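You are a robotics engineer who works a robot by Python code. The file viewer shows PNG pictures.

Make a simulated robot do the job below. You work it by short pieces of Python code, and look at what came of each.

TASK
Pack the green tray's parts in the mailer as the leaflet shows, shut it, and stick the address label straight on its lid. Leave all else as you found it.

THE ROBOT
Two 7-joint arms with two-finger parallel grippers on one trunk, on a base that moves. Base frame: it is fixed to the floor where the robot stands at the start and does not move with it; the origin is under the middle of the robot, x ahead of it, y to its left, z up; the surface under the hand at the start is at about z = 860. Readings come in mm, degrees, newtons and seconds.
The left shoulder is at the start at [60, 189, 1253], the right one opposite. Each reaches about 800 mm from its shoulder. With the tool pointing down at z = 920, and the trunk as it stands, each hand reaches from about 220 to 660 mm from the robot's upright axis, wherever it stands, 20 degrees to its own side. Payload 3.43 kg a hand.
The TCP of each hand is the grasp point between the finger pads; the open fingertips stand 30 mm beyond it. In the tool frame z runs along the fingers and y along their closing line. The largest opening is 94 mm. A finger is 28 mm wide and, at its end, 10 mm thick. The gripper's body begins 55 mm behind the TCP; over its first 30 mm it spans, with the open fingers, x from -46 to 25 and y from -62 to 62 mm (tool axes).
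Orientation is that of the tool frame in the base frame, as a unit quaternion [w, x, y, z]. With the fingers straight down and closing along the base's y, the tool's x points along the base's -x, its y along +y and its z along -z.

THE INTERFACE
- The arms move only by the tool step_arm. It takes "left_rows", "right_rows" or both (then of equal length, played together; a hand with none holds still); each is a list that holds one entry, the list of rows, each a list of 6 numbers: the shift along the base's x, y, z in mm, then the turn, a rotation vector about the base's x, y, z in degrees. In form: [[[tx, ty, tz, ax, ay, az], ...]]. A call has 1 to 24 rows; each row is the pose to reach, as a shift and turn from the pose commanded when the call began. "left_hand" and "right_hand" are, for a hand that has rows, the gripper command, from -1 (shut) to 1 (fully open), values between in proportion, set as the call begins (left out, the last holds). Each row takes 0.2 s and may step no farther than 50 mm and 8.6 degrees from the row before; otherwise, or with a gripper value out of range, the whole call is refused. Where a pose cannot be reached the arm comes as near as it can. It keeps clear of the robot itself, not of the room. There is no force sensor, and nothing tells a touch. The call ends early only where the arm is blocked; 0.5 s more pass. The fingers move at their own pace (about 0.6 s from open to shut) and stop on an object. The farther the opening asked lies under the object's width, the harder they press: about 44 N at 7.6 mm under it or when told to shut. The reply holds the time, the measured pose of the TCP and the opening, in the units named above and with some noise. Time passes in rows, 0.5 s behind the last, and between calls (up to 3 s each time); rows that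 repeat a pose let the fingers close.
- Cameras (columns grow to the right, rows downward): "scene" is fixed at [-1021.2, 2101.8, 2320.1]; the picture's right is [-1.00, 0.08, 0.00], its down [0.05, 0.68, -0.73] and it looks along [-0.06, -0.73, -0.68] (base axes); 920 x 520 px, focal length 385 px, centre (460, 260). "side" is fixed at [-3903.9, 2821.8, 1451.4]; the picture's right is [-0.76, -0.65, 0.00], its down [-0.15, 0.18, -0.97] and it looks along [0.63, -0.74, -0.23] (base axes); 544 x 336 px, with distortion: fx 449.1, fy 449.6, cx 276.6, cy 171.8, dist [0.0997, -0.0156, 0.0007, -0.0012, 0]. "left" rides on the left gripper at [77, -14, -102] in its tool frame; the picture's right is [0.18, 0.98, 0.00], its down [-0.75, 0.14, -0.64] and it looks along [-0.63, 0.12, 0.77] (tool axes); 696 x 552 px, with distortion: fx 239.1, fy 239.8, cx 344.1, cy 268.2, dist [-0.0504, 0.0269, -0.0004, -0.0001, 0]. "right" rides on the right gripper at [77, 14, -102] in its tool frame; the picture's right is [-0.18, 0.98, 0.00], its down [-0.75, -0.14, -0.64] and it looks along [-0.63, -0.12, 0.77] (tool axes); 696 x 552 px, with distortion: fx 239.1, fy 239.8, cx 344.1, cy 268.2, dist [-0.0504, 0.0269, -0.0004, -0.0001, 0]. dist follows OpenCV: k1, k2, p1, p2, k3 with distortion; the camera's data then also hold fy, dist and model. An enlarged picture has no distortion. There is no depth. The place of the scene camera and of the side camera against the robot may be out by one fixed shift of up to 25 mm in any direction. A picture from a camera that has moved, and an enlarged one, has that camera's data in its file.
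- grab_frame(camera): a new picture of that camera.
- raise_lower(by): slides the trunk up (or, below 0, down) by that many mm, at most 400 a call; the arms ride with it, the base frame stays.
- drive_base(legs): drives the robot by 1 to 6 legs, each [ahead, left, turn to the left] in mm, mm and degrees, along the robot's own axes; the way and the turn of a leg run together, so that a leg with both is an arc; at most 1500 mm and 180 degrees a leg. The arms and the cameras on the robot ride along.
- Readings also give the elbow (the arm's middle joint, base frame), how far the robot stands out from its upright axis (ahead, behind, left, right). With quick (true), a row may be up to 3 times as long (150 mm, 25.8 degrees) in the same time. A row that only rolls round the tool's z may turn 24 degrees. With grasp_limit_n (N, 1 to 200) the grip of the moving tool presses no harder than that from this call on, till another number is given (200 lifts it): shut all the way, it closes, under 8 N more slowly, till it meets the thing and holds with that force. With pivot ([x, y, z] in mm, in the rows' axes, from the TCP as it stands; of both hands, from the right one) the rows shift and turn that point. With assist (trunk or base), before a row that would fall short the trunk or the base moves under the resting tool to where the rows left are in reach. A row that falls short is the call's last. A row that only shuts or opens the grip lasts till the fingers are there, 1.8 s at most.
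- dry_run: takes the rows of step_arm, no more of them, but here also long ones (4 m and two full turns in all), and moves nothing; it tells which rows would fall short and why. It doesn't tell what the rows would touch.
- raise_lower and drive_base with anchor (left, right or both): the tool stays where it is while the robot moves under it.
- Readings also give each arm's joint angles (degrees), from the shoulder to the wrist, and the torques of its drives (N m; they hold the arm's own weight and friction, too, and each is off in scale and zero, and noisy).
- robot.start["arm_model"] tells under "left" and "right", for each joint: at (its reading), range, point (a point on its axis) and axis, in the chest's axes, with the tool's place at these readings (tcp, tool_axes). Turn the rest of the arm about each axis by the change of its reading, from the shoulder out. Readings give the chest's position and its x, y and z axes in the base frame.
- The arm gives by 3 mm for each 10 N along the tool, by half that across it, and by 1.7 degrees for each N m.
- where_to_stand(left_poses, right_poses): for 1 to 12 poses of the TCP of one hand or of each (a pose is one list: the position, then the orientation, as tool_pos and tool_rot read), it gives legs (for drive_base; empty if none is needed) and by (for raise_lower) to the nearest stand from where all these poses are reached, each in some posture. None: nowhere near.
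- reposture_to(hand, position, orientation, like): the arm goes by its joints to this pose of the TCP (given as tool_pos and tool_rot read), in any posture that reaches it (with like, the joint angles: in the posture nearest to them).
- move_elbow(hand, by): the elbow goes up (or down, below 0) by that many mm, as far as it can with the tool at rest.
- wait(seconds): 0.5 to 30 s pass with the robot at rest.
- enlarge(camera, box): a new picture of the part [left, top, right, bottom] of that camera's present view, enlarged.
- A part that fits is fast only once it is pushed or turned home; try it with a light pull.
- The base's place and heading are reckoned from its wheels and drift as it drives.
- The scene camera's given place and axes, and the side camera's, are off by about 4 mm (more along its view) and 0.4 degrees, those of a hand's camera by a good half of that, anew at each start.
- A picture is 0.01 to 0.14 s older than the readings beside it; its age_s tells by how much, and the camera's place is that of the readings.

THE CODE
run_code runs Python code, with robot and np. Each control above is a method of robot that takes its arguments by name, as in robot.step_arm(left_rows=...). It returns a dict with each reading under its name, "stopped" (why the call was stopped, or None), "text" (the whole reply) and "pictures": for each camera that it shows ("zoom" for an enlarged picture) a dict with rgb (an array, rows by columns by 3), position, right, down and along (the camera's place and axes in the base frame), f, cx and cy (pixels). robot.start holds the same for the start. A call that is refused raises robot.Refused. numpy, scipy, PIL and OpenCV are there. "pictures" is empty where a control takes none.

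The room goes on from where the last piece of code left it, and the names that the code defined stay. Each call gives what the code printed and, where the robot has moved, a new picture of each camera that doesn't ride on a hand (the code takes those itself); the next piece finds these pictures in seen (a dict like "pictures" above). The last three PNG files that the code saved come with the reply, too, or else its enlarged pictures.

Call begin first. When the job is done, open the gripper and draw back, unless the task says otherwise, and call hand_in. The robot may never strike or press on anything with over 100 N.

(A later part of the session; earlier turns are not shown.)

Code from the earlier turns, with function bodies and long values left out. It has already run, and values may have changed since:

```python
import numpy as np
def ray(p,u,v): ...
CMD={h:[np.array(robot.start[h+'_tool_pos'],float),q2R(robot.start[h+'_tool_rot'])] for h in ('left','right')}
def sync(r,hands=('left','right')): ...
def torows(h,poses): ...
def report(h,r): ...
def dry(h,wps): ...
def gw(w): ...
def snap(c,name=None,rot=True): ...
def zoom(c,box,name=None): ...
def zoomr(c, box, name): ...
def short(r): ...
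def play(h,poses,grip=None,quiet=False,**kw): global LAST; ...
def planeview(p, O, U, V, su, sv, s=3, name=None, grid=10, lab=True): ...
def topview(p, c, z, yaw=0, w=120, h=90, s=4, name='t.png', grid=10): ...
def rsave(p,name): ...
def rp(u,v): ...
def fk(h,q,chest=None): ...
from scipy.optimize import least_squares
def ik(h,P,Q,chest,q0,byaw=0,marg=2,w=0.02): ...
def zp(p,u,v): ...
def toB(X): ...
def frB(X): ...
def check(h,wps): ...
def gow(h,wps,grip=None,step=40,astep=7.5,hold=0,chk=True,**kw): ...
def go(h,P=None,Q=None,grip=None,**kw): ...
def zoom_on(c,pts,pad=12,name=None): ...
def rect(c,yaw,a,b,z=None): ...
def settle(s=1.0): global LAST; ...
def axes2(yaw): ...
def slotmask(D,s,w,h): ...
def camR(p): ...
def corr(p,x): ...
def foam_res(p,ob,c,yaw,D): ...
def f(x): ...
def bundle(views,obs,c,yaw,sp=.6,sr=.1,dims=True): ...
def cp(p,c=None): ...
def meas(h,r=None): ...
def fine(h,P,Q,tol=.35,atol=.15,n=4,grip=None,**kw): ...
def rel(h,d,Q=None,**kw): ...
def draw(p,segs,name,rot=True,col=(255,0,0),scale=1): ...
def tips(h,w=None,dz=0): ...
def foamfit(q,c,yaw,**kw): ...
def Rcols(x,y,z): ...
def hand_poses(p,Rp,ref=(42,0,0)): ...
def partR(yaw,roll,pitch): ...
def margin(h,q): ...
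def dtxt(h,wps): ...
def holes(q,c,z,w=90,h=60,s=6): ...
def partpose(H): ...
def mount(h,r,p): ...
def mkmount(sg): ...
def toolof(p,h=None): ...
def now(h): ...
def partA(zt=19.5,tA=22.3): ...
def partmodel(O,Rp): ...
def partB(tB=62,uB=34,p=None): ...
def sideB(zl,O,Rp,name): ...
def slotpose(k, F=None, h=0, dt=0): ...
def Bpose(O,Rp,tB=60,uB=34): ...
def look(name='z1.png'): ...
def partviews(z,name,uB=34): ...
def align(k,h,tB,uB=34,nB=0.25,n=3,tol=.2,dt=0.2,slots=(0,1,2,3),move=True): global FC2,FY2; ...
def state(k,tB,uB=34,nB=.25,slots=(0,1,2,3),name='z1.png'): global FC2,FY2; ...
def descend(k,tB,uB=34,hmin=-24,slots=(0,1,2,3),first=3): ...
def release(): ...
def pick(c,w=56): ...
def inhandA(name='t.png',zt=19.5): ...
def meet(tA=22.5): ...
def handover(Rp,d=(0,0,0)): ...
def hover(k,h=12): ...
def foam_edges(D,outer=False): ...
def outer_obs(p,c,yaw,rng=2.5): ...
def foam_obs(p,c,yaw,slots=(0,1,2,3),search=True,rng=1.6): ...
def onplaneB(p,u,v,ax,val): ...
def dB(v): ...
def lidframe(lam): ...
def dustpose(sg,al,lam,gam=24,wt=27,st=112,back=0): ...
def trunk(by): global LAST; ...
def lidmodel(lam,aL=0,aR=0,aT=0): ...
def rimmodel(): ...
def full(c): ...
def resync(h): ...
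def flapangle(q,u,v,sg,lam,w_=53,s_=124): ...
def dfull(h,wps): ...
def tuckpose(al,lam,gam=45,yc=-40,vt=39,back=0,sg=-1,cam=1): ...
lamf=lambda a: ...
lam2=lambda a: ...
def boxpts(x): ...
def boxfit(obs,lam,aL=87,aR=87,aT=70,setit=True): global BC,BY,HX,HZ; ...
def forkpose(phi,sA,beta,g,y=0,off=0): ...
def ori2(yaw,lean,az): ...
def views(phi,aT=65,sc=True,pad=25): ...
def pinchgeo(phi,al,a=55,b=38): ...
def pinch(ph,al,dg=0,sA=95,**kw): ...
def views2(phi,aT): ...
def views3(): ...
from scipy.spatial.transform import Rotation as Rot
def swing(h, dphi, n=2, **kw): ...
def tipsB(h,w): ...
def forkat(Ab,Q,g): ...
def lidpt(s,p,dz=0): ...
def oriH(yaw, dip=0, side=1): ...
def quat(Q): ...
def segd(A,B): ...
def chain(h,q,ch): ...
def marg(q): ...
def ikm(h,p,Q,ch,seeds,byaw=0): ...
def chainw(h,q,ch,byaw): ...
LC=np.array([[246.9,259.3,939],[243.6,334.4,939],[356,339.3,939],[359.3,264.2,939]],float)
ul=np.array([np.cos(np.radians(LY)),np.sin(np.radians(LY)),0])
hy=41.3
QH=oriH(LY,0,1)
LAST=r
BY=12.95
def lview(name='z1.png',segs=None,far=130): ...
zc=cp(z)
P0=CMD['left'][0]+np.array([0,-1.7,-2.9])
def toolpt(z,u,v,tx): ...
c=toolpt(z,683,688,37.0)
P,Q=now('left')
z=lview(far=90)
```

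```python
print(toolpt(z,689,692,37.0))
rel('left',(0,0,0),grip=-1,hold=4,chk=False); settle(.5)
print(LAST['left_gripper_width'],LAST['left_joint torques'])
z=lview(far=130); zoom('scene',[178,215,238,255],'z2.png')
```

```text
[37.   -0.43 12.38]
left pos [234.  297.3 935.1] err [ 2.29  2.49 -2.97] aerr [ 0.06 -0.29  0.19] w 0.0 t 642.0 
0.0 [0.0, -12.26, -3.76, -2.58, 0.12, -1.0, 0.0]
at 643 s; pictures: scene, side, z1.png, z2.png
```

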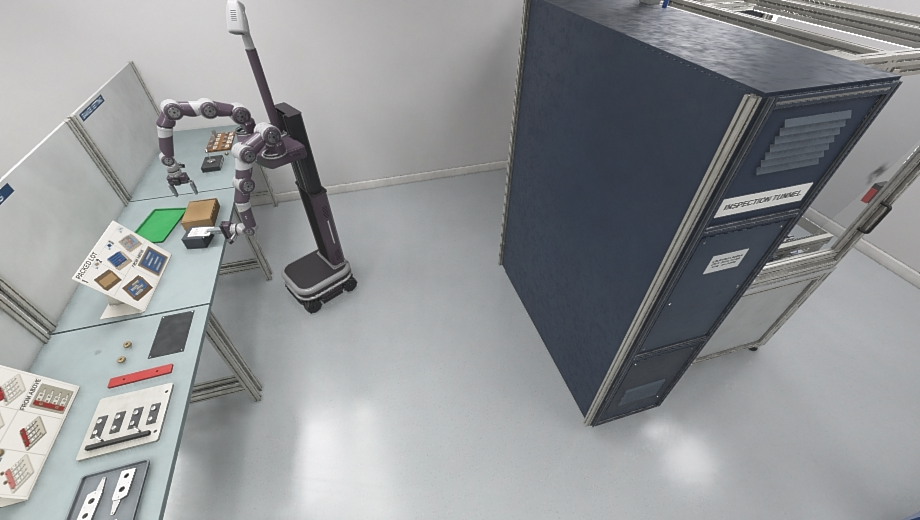

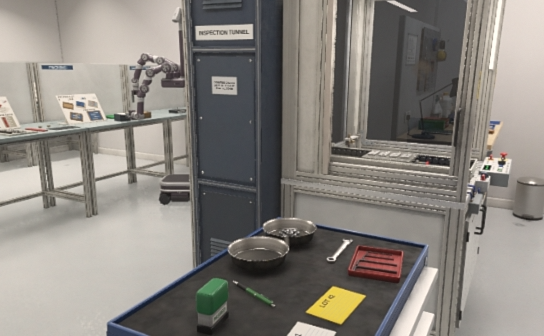

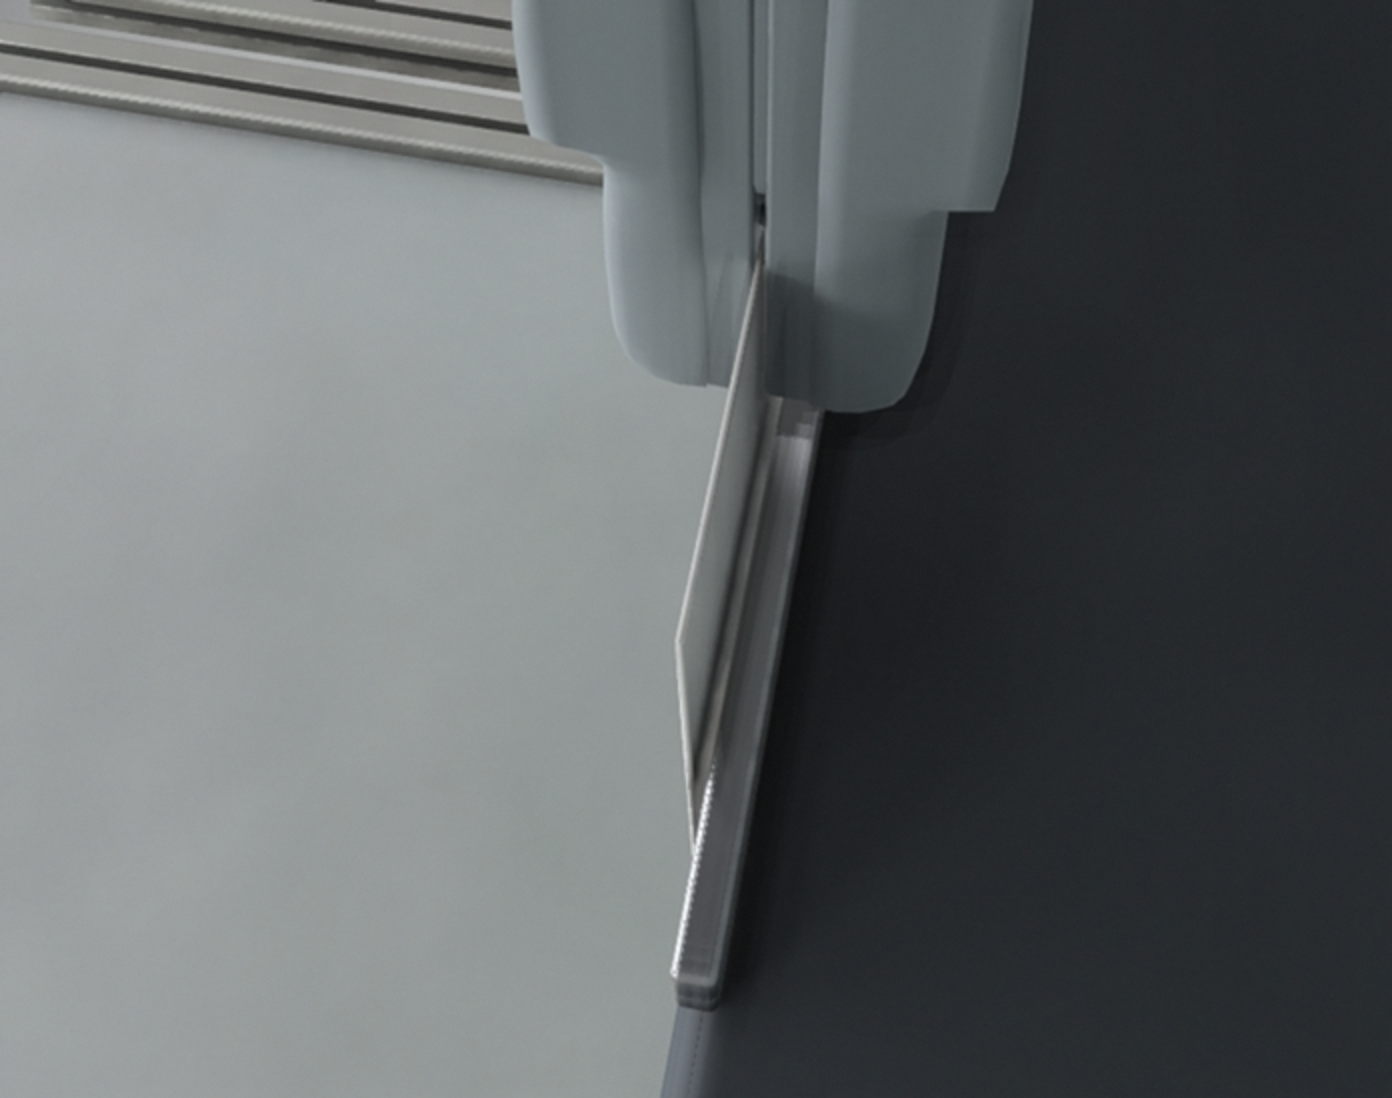

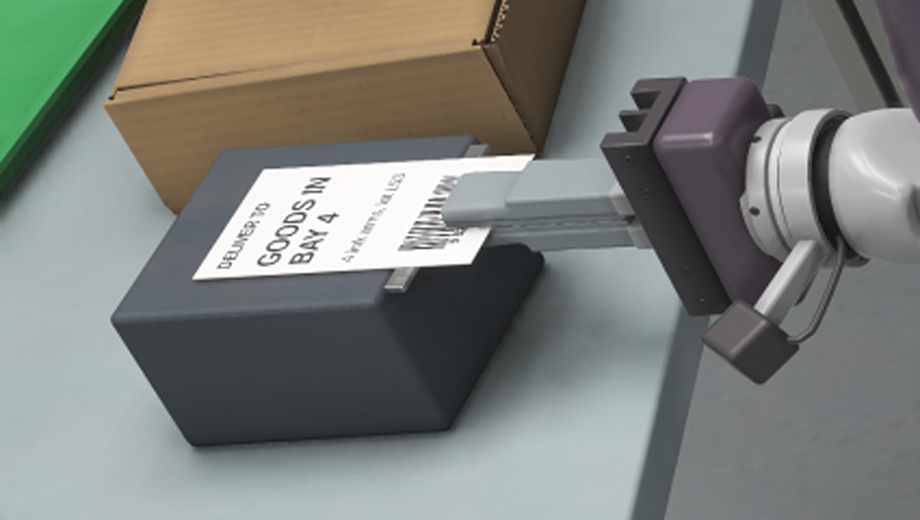

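```python
rel('left',-ul*3+[0,0,6],step=2,hold=1); settle(.5)
print(now('left')[0],LAST['left_joint torques'])
z=lview(far=130); zoom('scene',[178,215,238,255],'z2.png')
```

```text
left pos [230.6 294.8 941.9] err [ 1.88  0.12 -2.17] aerr [ 0.06 -0.29  0.19] w 0.0 t 643.6 
[231.31 295.01 942.47] [0.09, -12.46, -3.69, -2.39, 0.1, -1.0, 0.02]
at 644 s; pictures: scene, side, z1.png, z2.png
```

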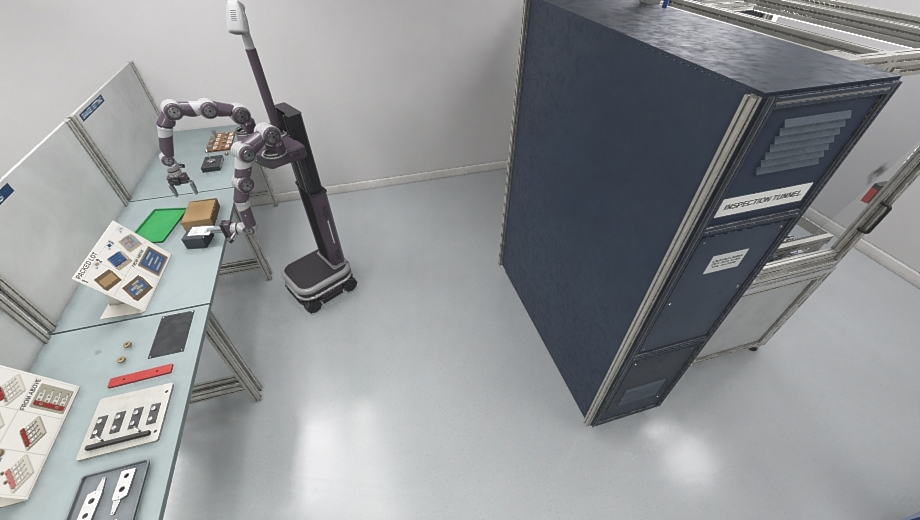

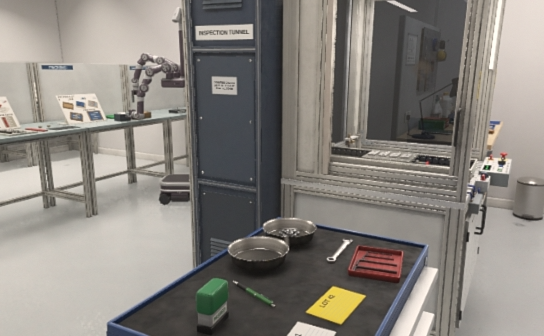

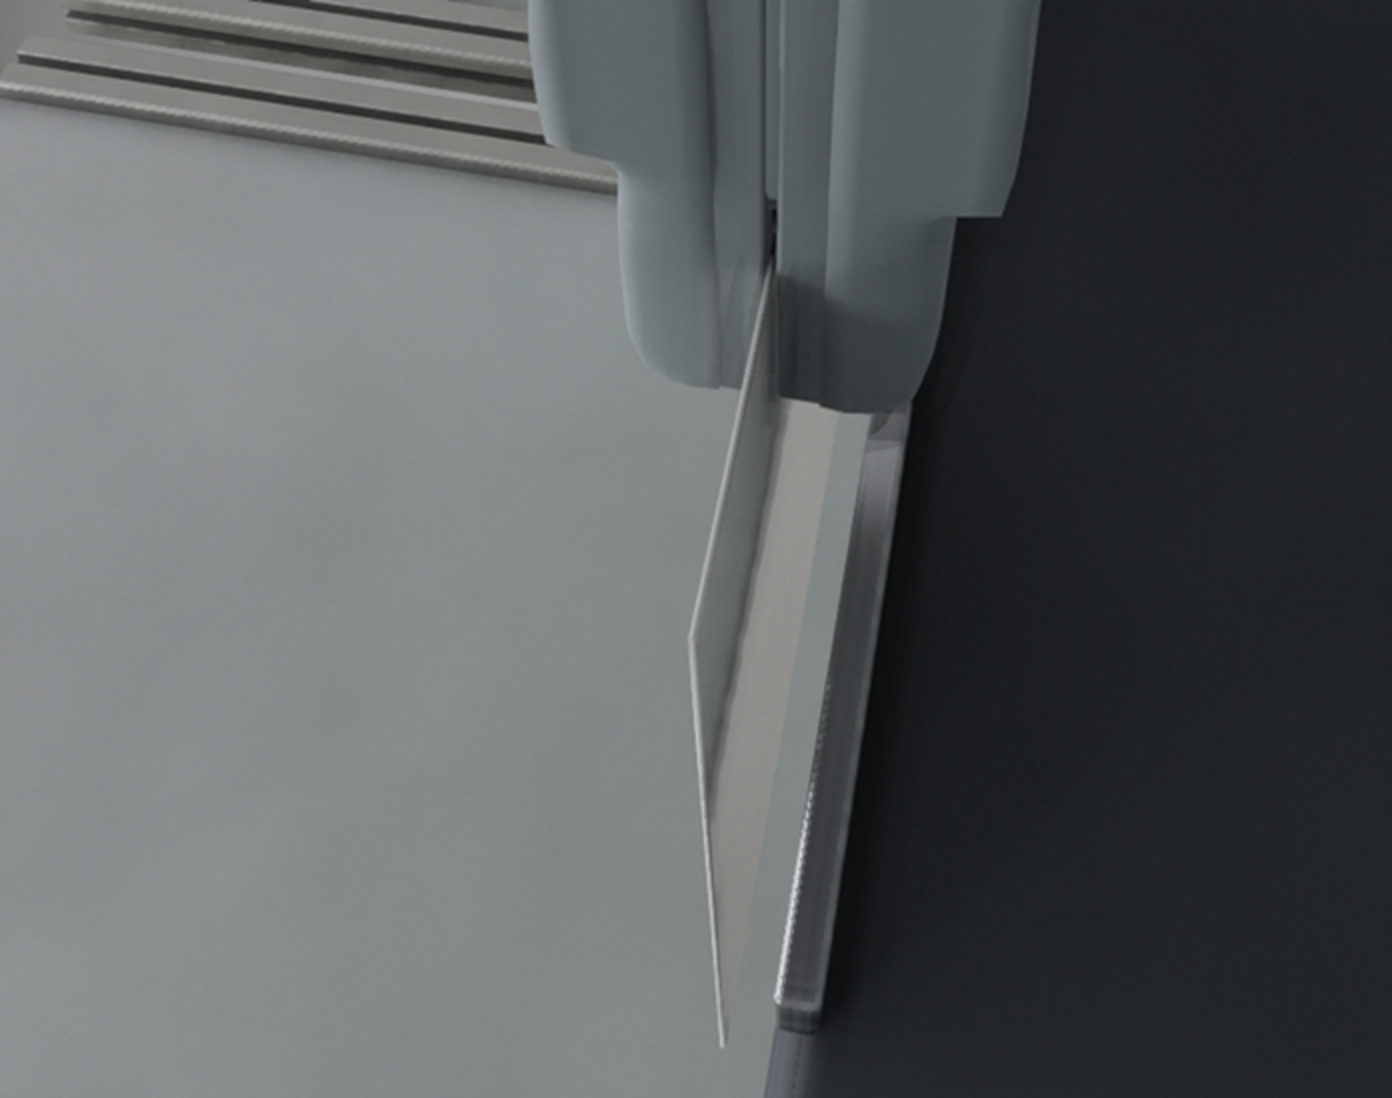

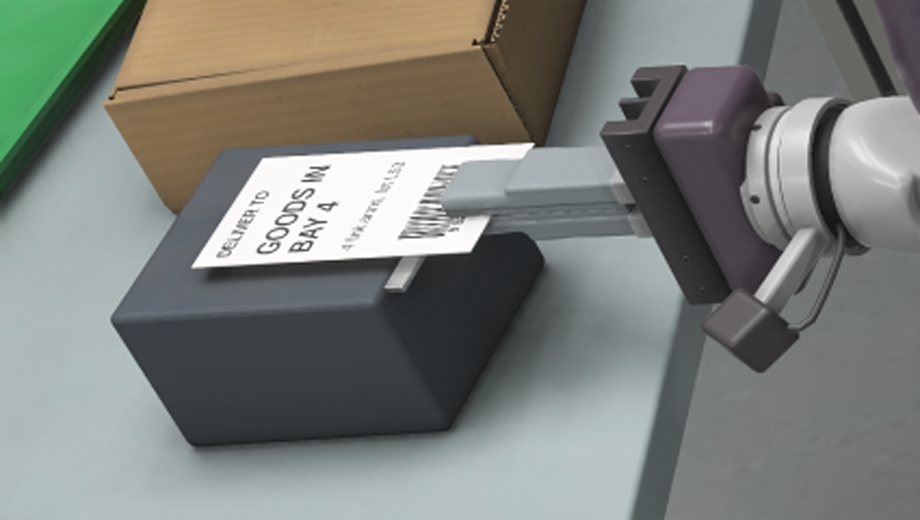

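```python
def lpose(dip,h,dx=0,dy=0,dyaw=0,LZ=124.9):
    Q=oriH(BY+dyaw,dip,1); far=frB((60.2+dx,dy,65.5+h)); return far-Q.apply([0,0,LZ]),Q
P=CMD['left'][0]
w=[(P-ul*10+[0,0,45],QH),(np.array([250,200,1000.]),oriH(7,4,1)),(frB((-80,30,140)),oriH(BY,10,1)),lpose(12,20)]
gow('left',w,step=20,astep=3,hold=1); settle(.6)
print(LAST['left_joint angles'],LAST['left_elbow'],LAST['right_elbow'],LAST['chest position'])
z=lview(far=130)
def rview(name='z2.png',segs=None):
    z=zoom_on('right',np.array([frB((a,b,65)) for a in (-90,90) for b in (-60,120)]),pad=6); draw(cp(z),segs or [],name,scale=2); return z
zr=rview(); zoom('scene',[170,180,240,240],'z3.png')
```

```text
left pos [352.9  52.2 968.6] err [ 1.44  1.24 -2.87] aerr [ 0.44 -0.17 -0.18] w 0.0 t 649.5 
[-53.2, 87.3, 37.0, 52.5, 25.2, -75.6, -91.7] [107.9, 17.4, 1279.3] [330.7, -28.0, 1498.5] [-75.1, -107.0, 1390.4]
at 650 s; pictures: scene, side, z1.png, z2.png, z3.png
```

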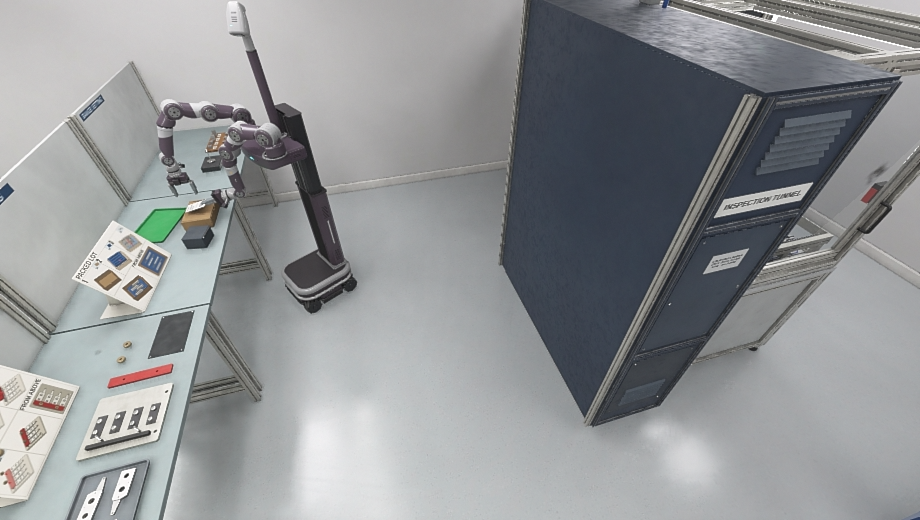

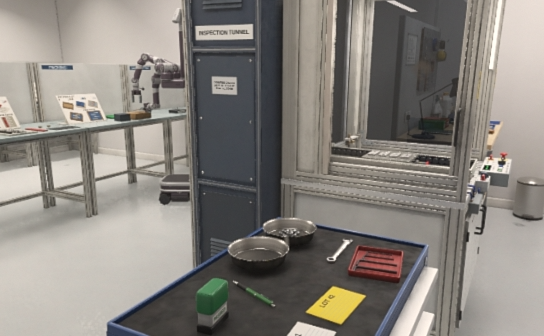

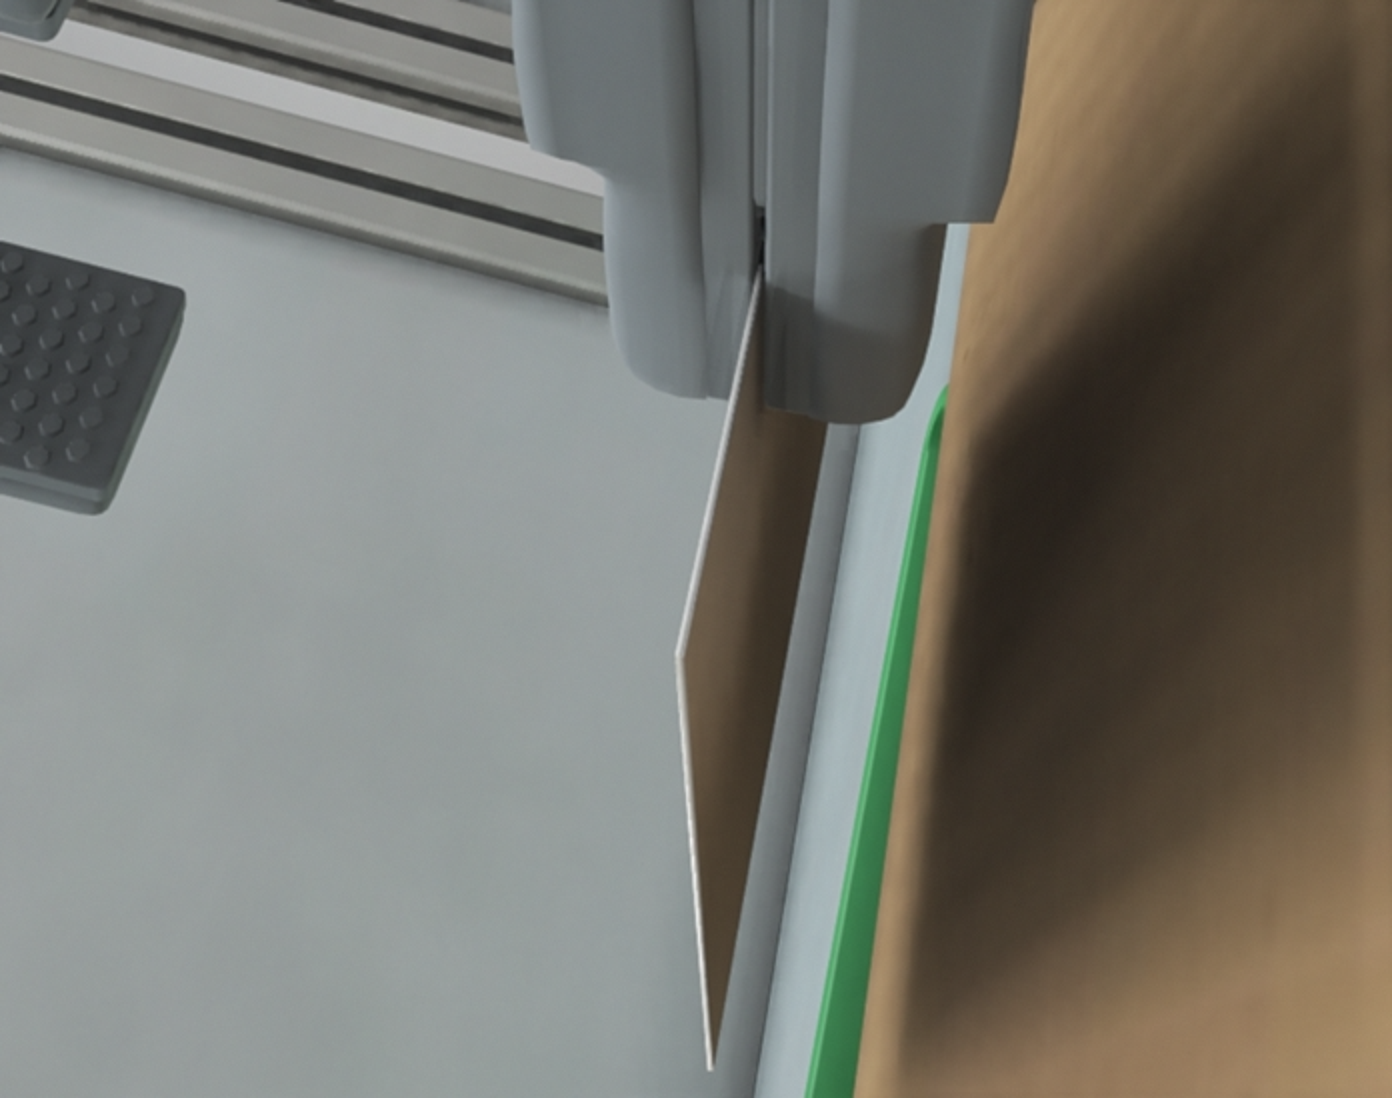

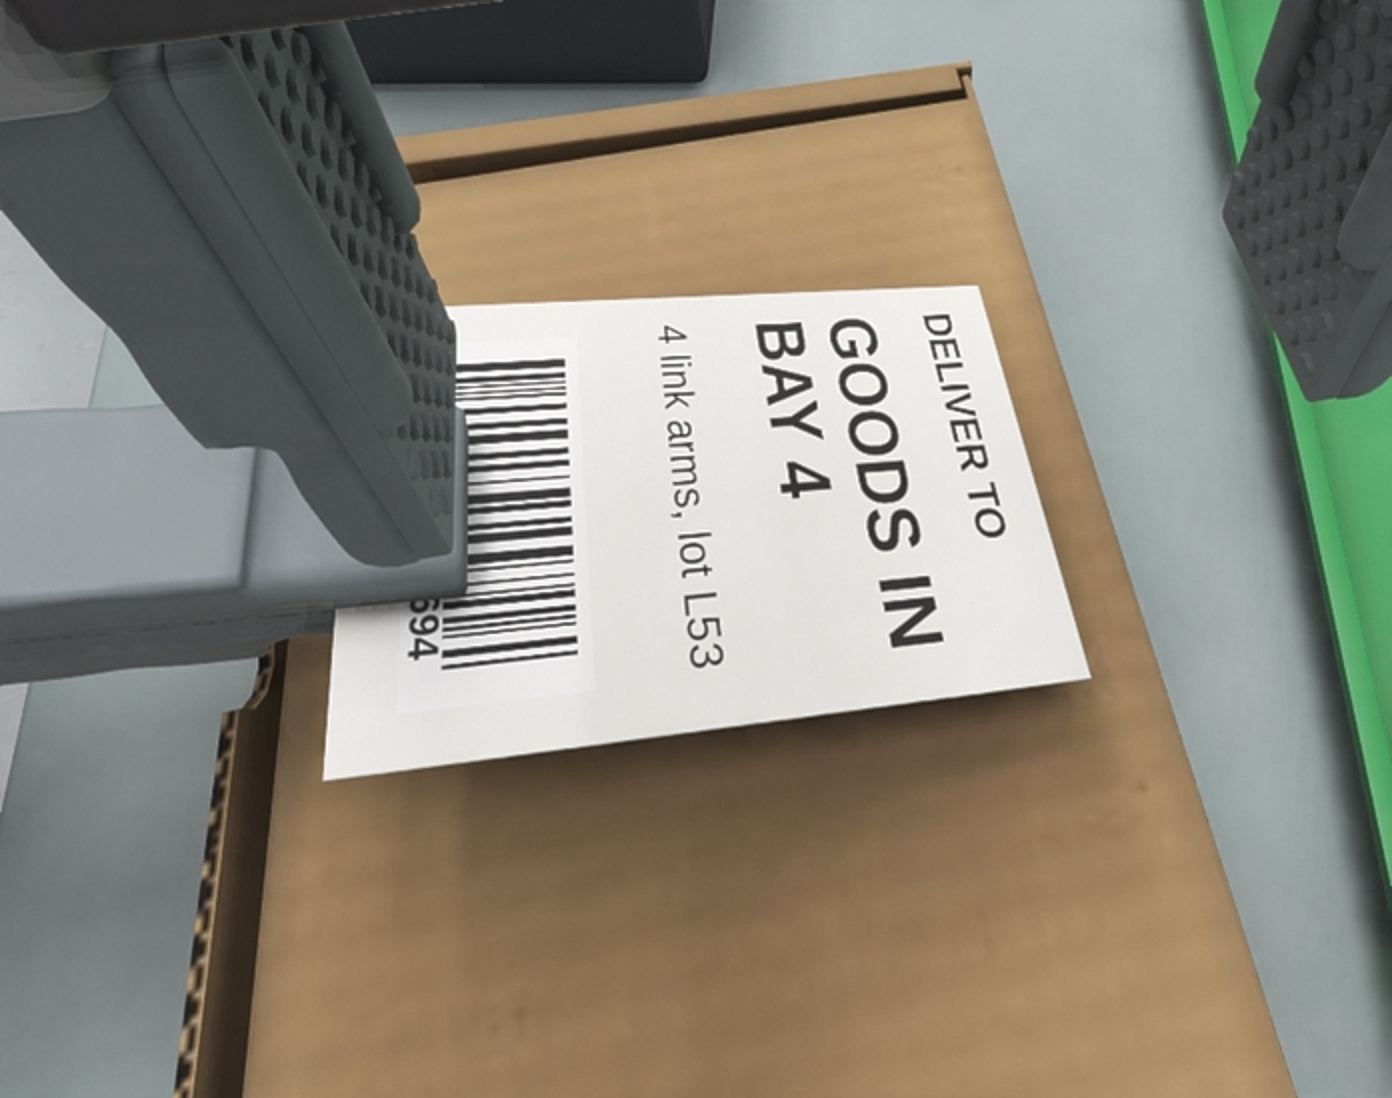

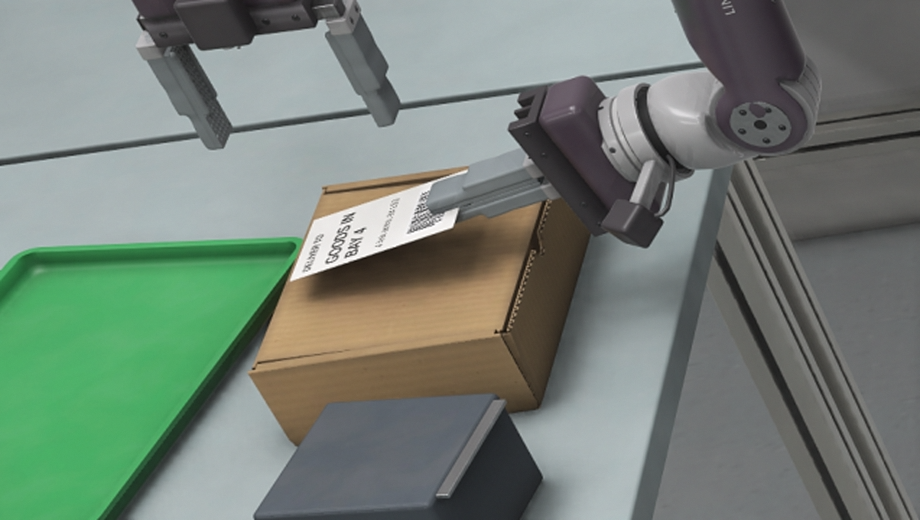

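```python
def labelfit(zr,obs,edge=None,dip=12,h=18):
    c=cp(zr); R=[(n,*ray(*zp(c,u/2,v/2))) for n,u,v in obs]
    def pts(x):
        Q=oriH(BY+x[3],x[4],1)*Rot.from_euler('z',x[5],degrees=True); F=frB(x[:3])
        return {n:F+Q.apply(v) for n,v in dict(FL=(37.6,0,0),FR=(-37.6,0,0),NL=(37.6,0,-112.5),NR=(-37.6,0,-112.5)).items()}
    x0=np.array([60,0,65.5+h,0,dip,0]); sg=np.array([30,30,5,10,.5,.4])
    def f(x):
        D=pts(x); r=[np.cross(D[n]-o,d)/.3 for n,o,d in R if n in D]
        for n,o,d in R:
            if n=='eL':
                nn=np.cross(D['FL']-D['NL'],d); nn/=np.linalg.norm(nn); r.append([np.dot(D['FL']-o,nn)/.3])
        return np.concatenate(r+[(x-x0)/sg])
    s=least_squares(f,x0); print('far edge x,y,z, dyaw,dip,roll',s.x,'res',np.abs(s.fun[:-6]).max()*.3); return s.x
def onB(z,u,v,zb):
    o,d=ray(*zp(cp(z),u/2,v/2)); t=(860+zb-o[2])/d[2]; return toB(o+t*d)
x=labelfit(zr,[('FL',977,286),('FR',1091,678),('NR',323,779),('eL',445,305)])
a=onB(zr,979,110,65.5); b=onB(zr,1296,1095,65.5); print('back edge',a,b,np.degrees(np.arctan2(-(a[0]-b[0]),a[1]-b[1])))
a=onB(zr,286,645,62.5); b=onB(zr,243,1095,62.5); print('lid front edge',a,b,np.degrees(np.arctan2(-(a[0]-b[0]),a[1]-b[1])))
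print('lid BL',onB(zr,966,98,65.5),'left edge',onB(zr,420,183,63))
print(toolpt(z,679,657,37),toolpt(z,711,1070,37))
P,Q=now('left'); print(toB(P+Q.apply([0,0,124.9])),(Q*oriH(BY,12,1).inv()).as_rotvec(degrees=True))
```

```text
far edge x,y,z, dyaw,dip,roll [61.97  0.02 84.34  0.05 12.06 -0.01] res 0.041711920328026515
back edge [78.49 97.69 65.5 ] [ 78.18 -93.45  65.5 ] -0.09359080657807474
lid front edge [-71.23   0.13  62.5 ] [-71.05 -65.1   62.5 ] 0.15273232719086022
lid BL [ 76.35 101.96  65.5 ] left edge [-51.27 101.4   63.  ]
[37.    0.19 13.44] [ 37.     0.24 130.49]
[61.16  2.21 84.47] [ 0.31 -0.27 -0.13]
at 650 s; pictures: none, as the robot has not moved
```

```python
gow('left',[lpose(12,4.5,dx=-2)],step=3,hold=1); settle(.6)
P,Q=now('left'); print(toB(P+Q.apply([0,0,124.9])),(Q*oriH(BY,12,1).inv()).as_rotvec(degrees=True))
z=lview(far=130); zr=rview(); zoom('scene',[170,180,240,240],'z3.png')
```

```text
left pos [353.4  52.3 963.7] err [3.89 1.79 7.73] aerr [ 0.44 -0.17 -0.18] w 0.0 t 651.2 STOP stopped in row 4 (left hand): the arm was blocked (arm near the robot's body); the commanded pose is now the measured one
time: 651.2
left_tool_pos: [353.4, 52.3, 963.7]
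left_tool_rot: [0.392, 0.486, 0.605, 0.495]
left_gripper_width: 0.0
left_joint angles: [-53.2, 88.7, 36.5, 51.5, 25.2, -75.4, -91.8]
left_joint torques: [0.06, -14.54, -5.13, -2.53, -0.06, -0.97, 0.01]
left_elbow: [105.2, 18.2, 1271.6]
right_tool_pos: [445.0, 52.3, 1055.3]
right_tool_rot: [0.001, 0.782, -0.623, 0.002]
right_gripper_width: 94.0
right_joint angles: [4.4, 68.9, -9.1, 98.0, -0.9, 22.1, -65.2]
right_joint torques: [-0.66, -15.33, -7.79, -2.21, 0.04, 0.04, -0.02]
right_elbow: [330.7, -28.0, 1498.5]
left joints allow a turn about the tool's z of: [80.0, 0.0]
trunk travel left (down, up): [-963.0, 27.0]
robot x, y, heading: [-76.5, -108.5, 41.3]
stands out: [560.0, 258.0, 279.0, 311.0]
chest position: [-75.2, -106.9, 1390.4]
chest axes: [[0.7522, 0.659, -0.0019], [-0.659, 0.7522, 0.0012], [0.0022, 0.0004, 1.0]]
stopped in row 4 (left hand): the arm was blocked (arm near the robot's body); the commanded pose is now the measured one
Traceback (most recent call last):
  File "code150", line 1, in <module>
    gow('left',[lpose(12,4.5,dx=-2)],step=3,hold=1); settle(.6)
    ~~~^^^^^^^^^^^^^^^^^^^^^^^^^^^^^^^^^^^^^^^^^^^^
  File "code20", line 10, in gow
    return play(h,ps,grip,**kw)
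  File "code9", line 12, in play
    report(h,r); print(r['text']); sync(r,[h]); raise RuntimeError('move fell short')
                                                ^^^^^^^^^^^^^^^^^^^^^^^^^^^^^^^^^^^^^
RuntimeError: move fell short
at 651 s; pictures: scene, side
```

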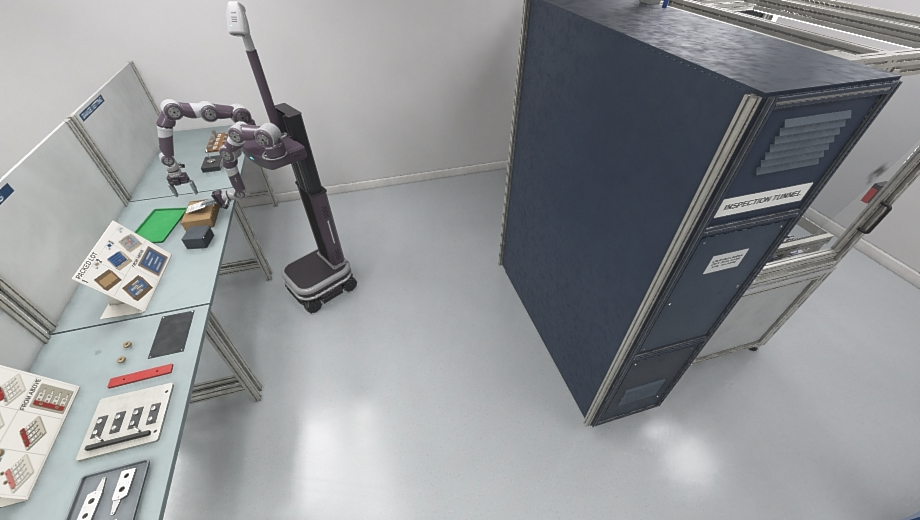

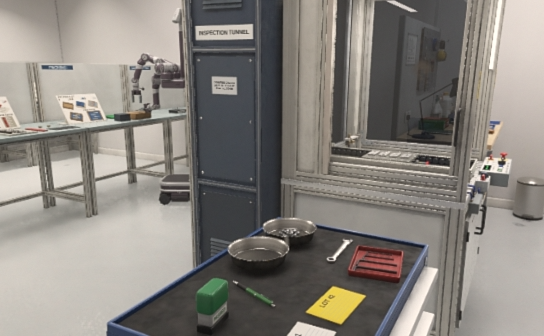

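```python
settle(.5); resync('left')
zoom('scene',[150,85,320,240],'z1.png')
gow('left',[lpose(12,32,dx=2)],step=5,hold=1)
r=robot.raise_lower(by=-60,anchor='both'); LAST=r; print(r['stopped'])
settle(.6); resync('left'); resync('right')
print(LAST['left_joint angles'],LAST['right_joint angles'],LAST['left_elbow'],LAST['right_elbow'],LAST['chest position'],toB(CMD['left'][0]),toB(CMD['right'][0]))
zoom('scene',[150,85,320,240],'z2.png')
print(dfull('left',[lpose(12,0,dx=-2),lpose(12,5,dx=-40)]))
```

```text
left pos [351.2  52.4 983.9] err [-2.21  1.    0.43] aerr [0.22 0.16 0.3 ] w 0.0 t 652.9 
None
[-53.5, 69.0, 43.4, 66.9, 25.7, -77.6, -90.6] [4.4, 60.2, -9.7, 102.2, -0.7, 27.1, -65.4] [119.6, 10.7, 1296.3] [316.6, -40.4, 1485.9] [-74.9, -106.8, 1332.5] [-60.65   0.22 124.4 ] [ 29.76 -21.25 194.87]
every row is in reach
at 655 s; pictures: scene, side, z1.png, z2.png
```

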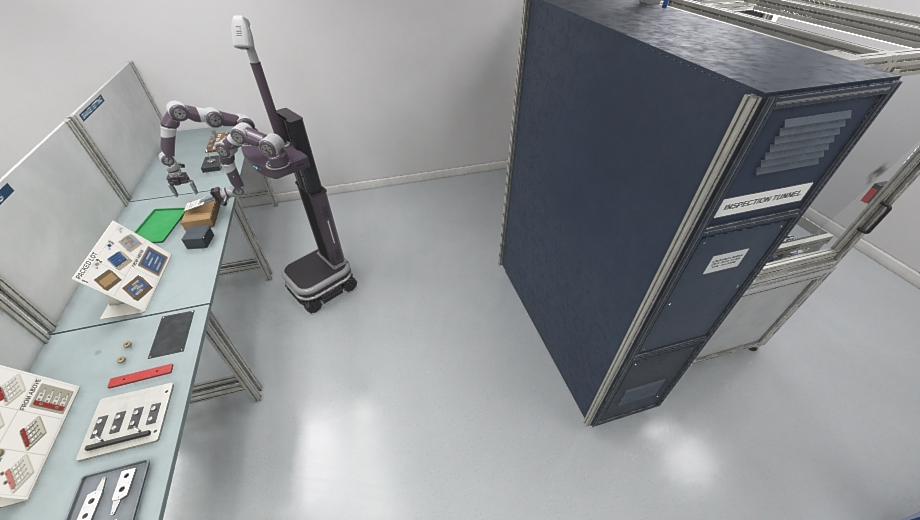

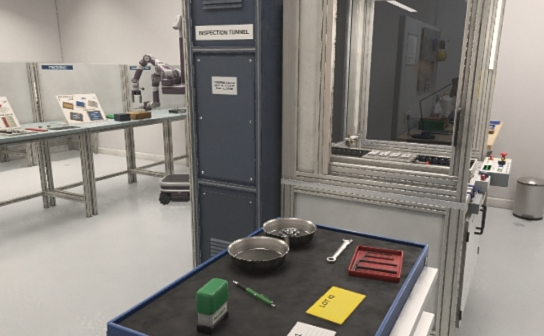

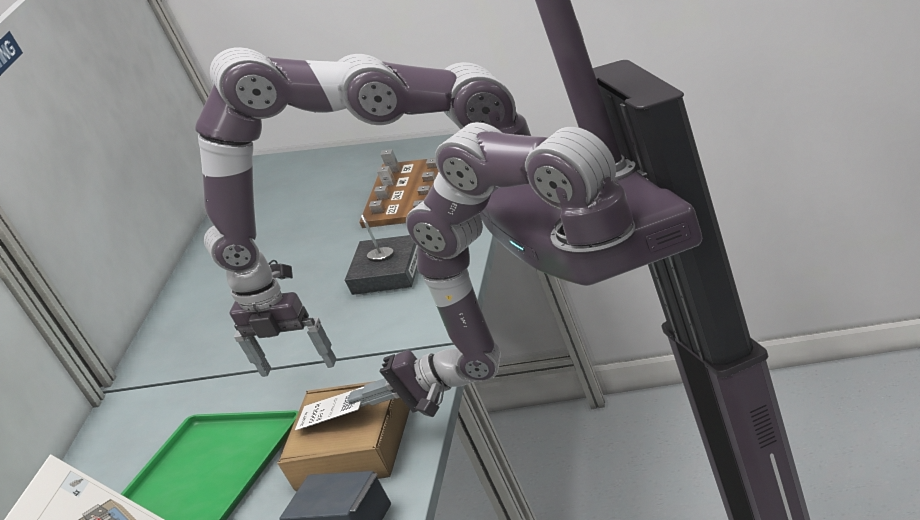

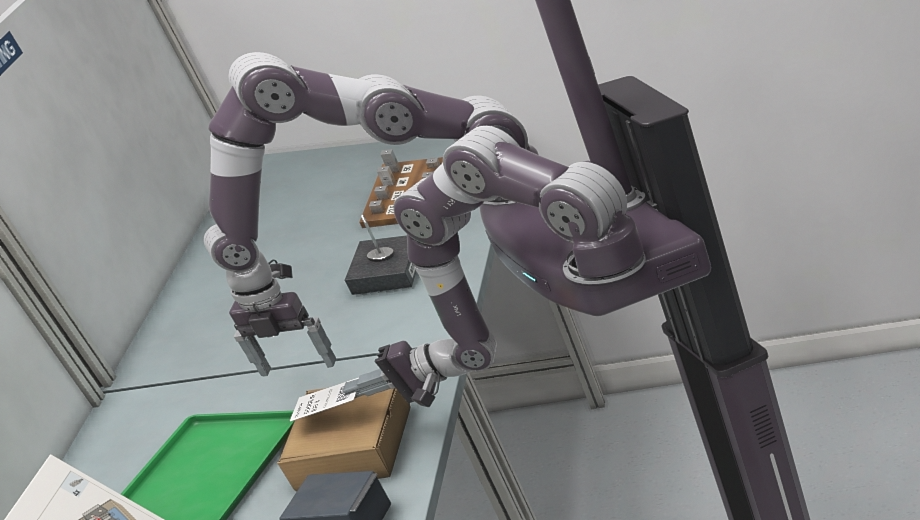

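```python
r=robot.move_elbow(hand='left',by=25); LAST=r; print(r['stopped'])
settle(.5); resync('left')
def elb():
    ch=np.array(LAST['chest position']); return Rot.from_euler('z',-hy,degrees=True).apply(np.array(LAST['left_elbow'])-ch)
print(LAST['left_joint angles'],LAST['left_elbow'],elb(),LAST['chest position'],toB(CMD['left'][0]))
gow('left',[lpose(12,16,dx=-2),lpose(12,22,dx=-42)],step=6,hold=1); print(elb(),LAST['left_joint angles'])
gow('left',[lpose(12,16,dx=-2)],step=8,hold=1); settle(.5); print(elb(),LAST['left_joint angles'],LAST['chest position'])
z=lview(far=130); zr=rview(); zoom('scene',[150,85,320,240],'z3.png')
```

```text
None
[-53.5, 69.1, 43.4, 66.9, 25.7, -77.6, -90.6] [119.6, 10.7, 1296.3] [223.67 -40.1  -36.2 ] [-74.9, -106.8, 1332.5] [-60.76   0.23 124.4 ]
left pos [309.8  42.3 974. ] err [-0.73  0.76  0.53] aerr [-0.15  0.12 -0.  ] w 0.0 t 658.3 
[208.33 -41.8  -46.3 ] [-56.9, 68.5, 47.8, 69.9, 28.0, -83.4, -86.9]
left pos [347.3  50.6 967.7] err [-2.21  0.09  0.23] aerr [-0.15  0.   -0.11] w 0.0 t 660.1 
[220.32 -35.42 -52.7 ] [-53.5, 72.4, 43.0, 64.3, 25.0, -77.8, -90.0] [-74.9, -106.8, 1332.5]
at 661 s; pictures: scene, side, z1.png, z2.png, z3.png
```

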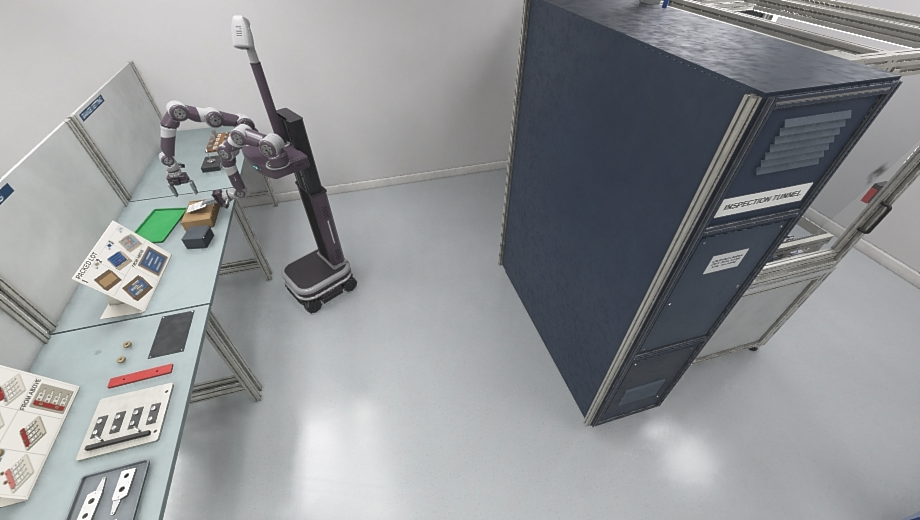

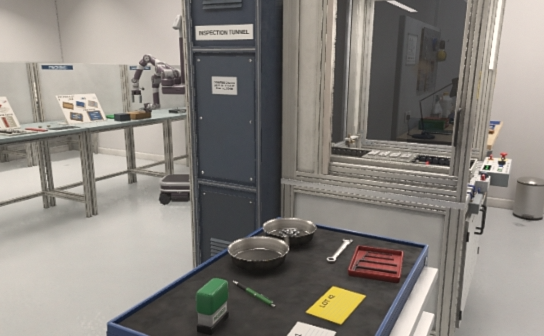

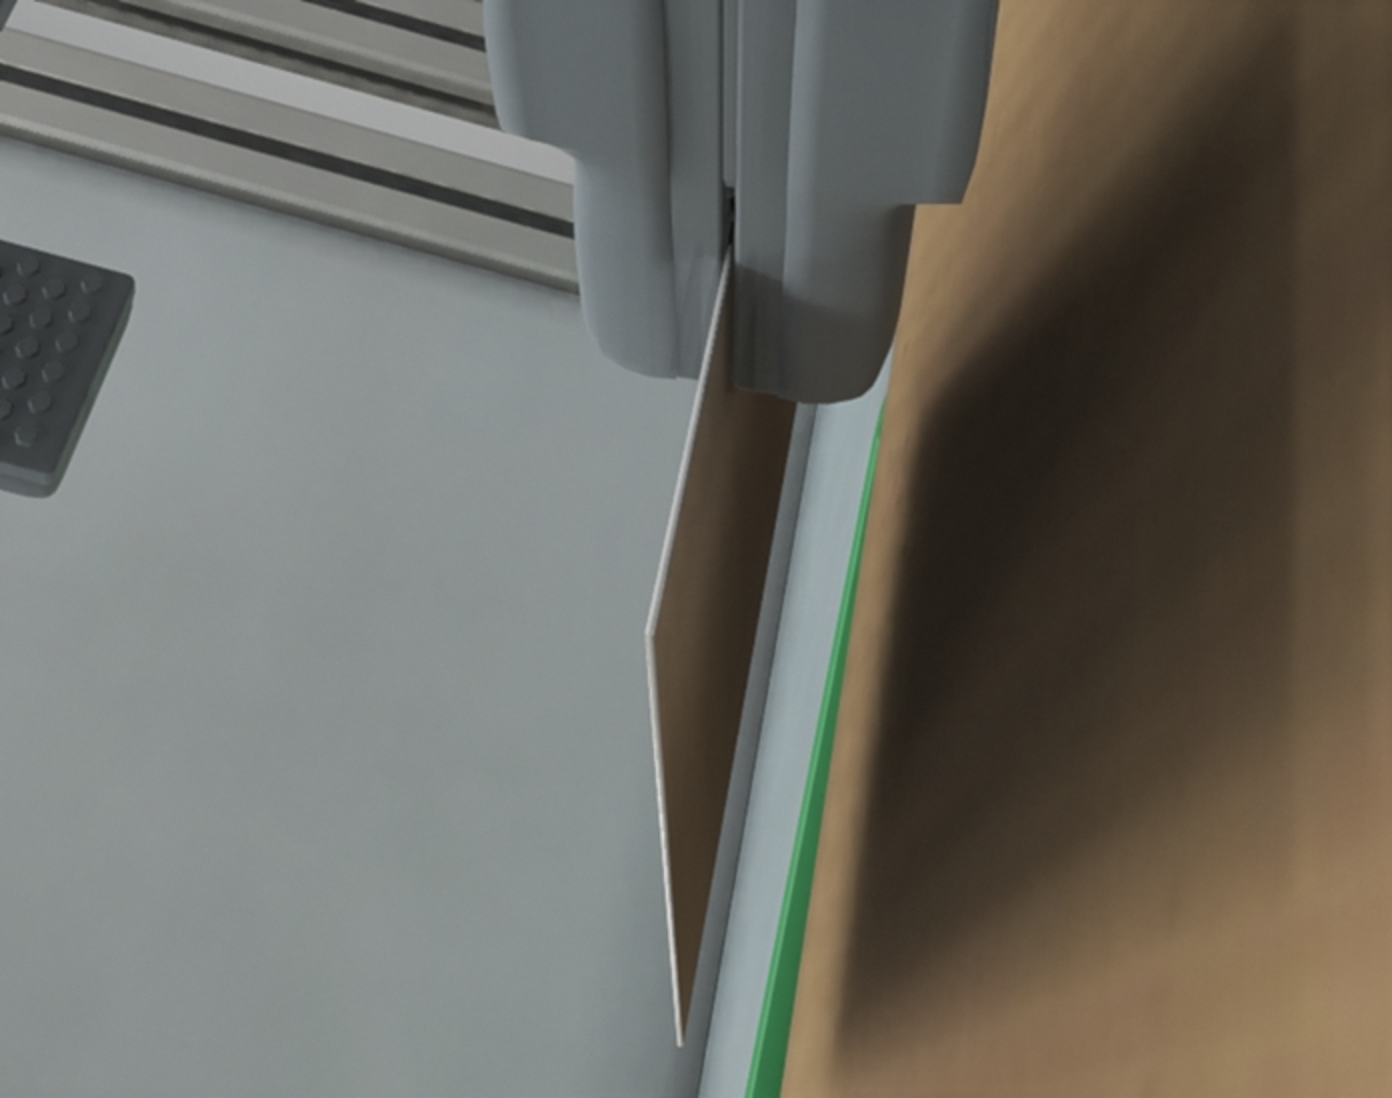

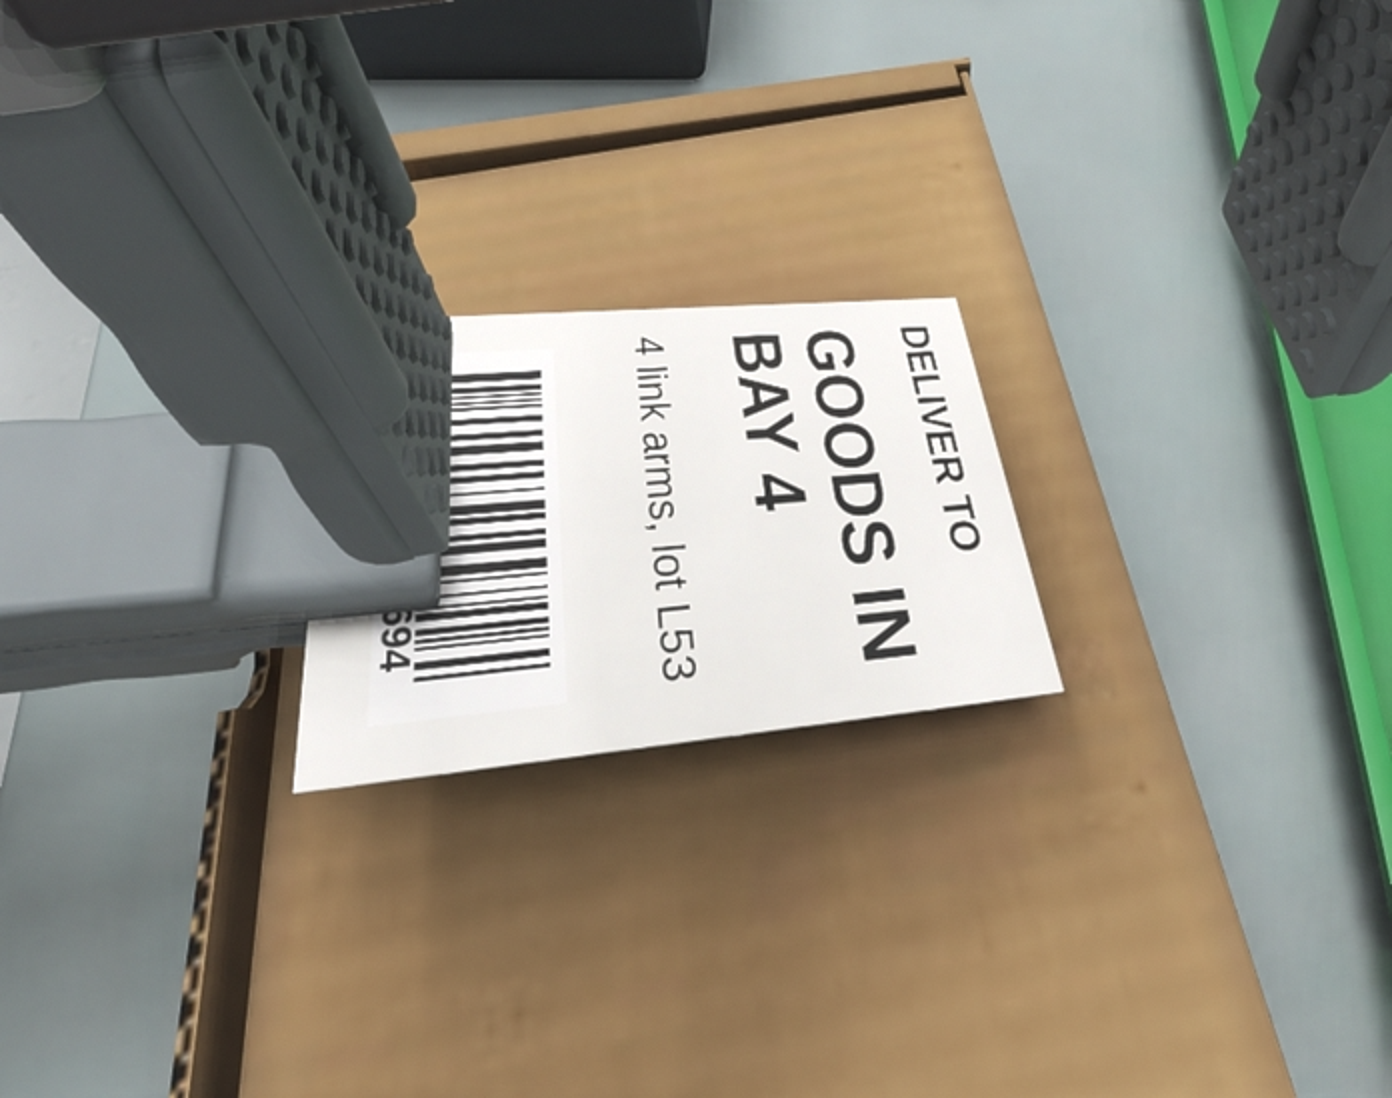

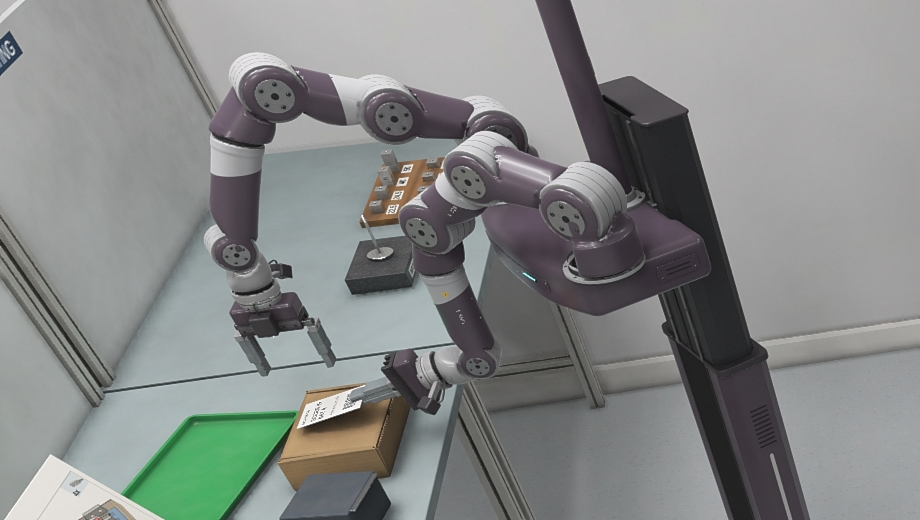

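```python
r=robot.raise_lower(by=-25,anchor='both'); LAST=r; print(r['stopped'])
settle(.6); resync('left'); resync('right'); print(elb(),toB(CMD['left'][0]))
gow('left',[lpose(12,4,dx=-0.5)],step=3,hold=1); settle(.6)
P,Q=now('left'); print(toB(P+Q.apply([0,0,124.9])),(Q*oriH(BY,12,1).inv()).as_rotvec(degrees=True),elb())
z=lview(far=130); zr=rview(); zoom('scene',[170,180,240,240],'z3.png')
```

```text
None
[224.54 -35.93 -24.8 ] [-64.15   0.99 108.  ]
left pos [350.8  51.4 954.4] err [-0.17  0.56 -1.07] aerr [-0.15  0.   -0.11] w 0.0 t 663.5 
[59.08 -0.66 69.31] [-0.16  0.07 -0.32] [224.85 -36.48 -36.7 ]
at 664 s; pictures: scene, side, z1.png, z2.png, z3.png
```

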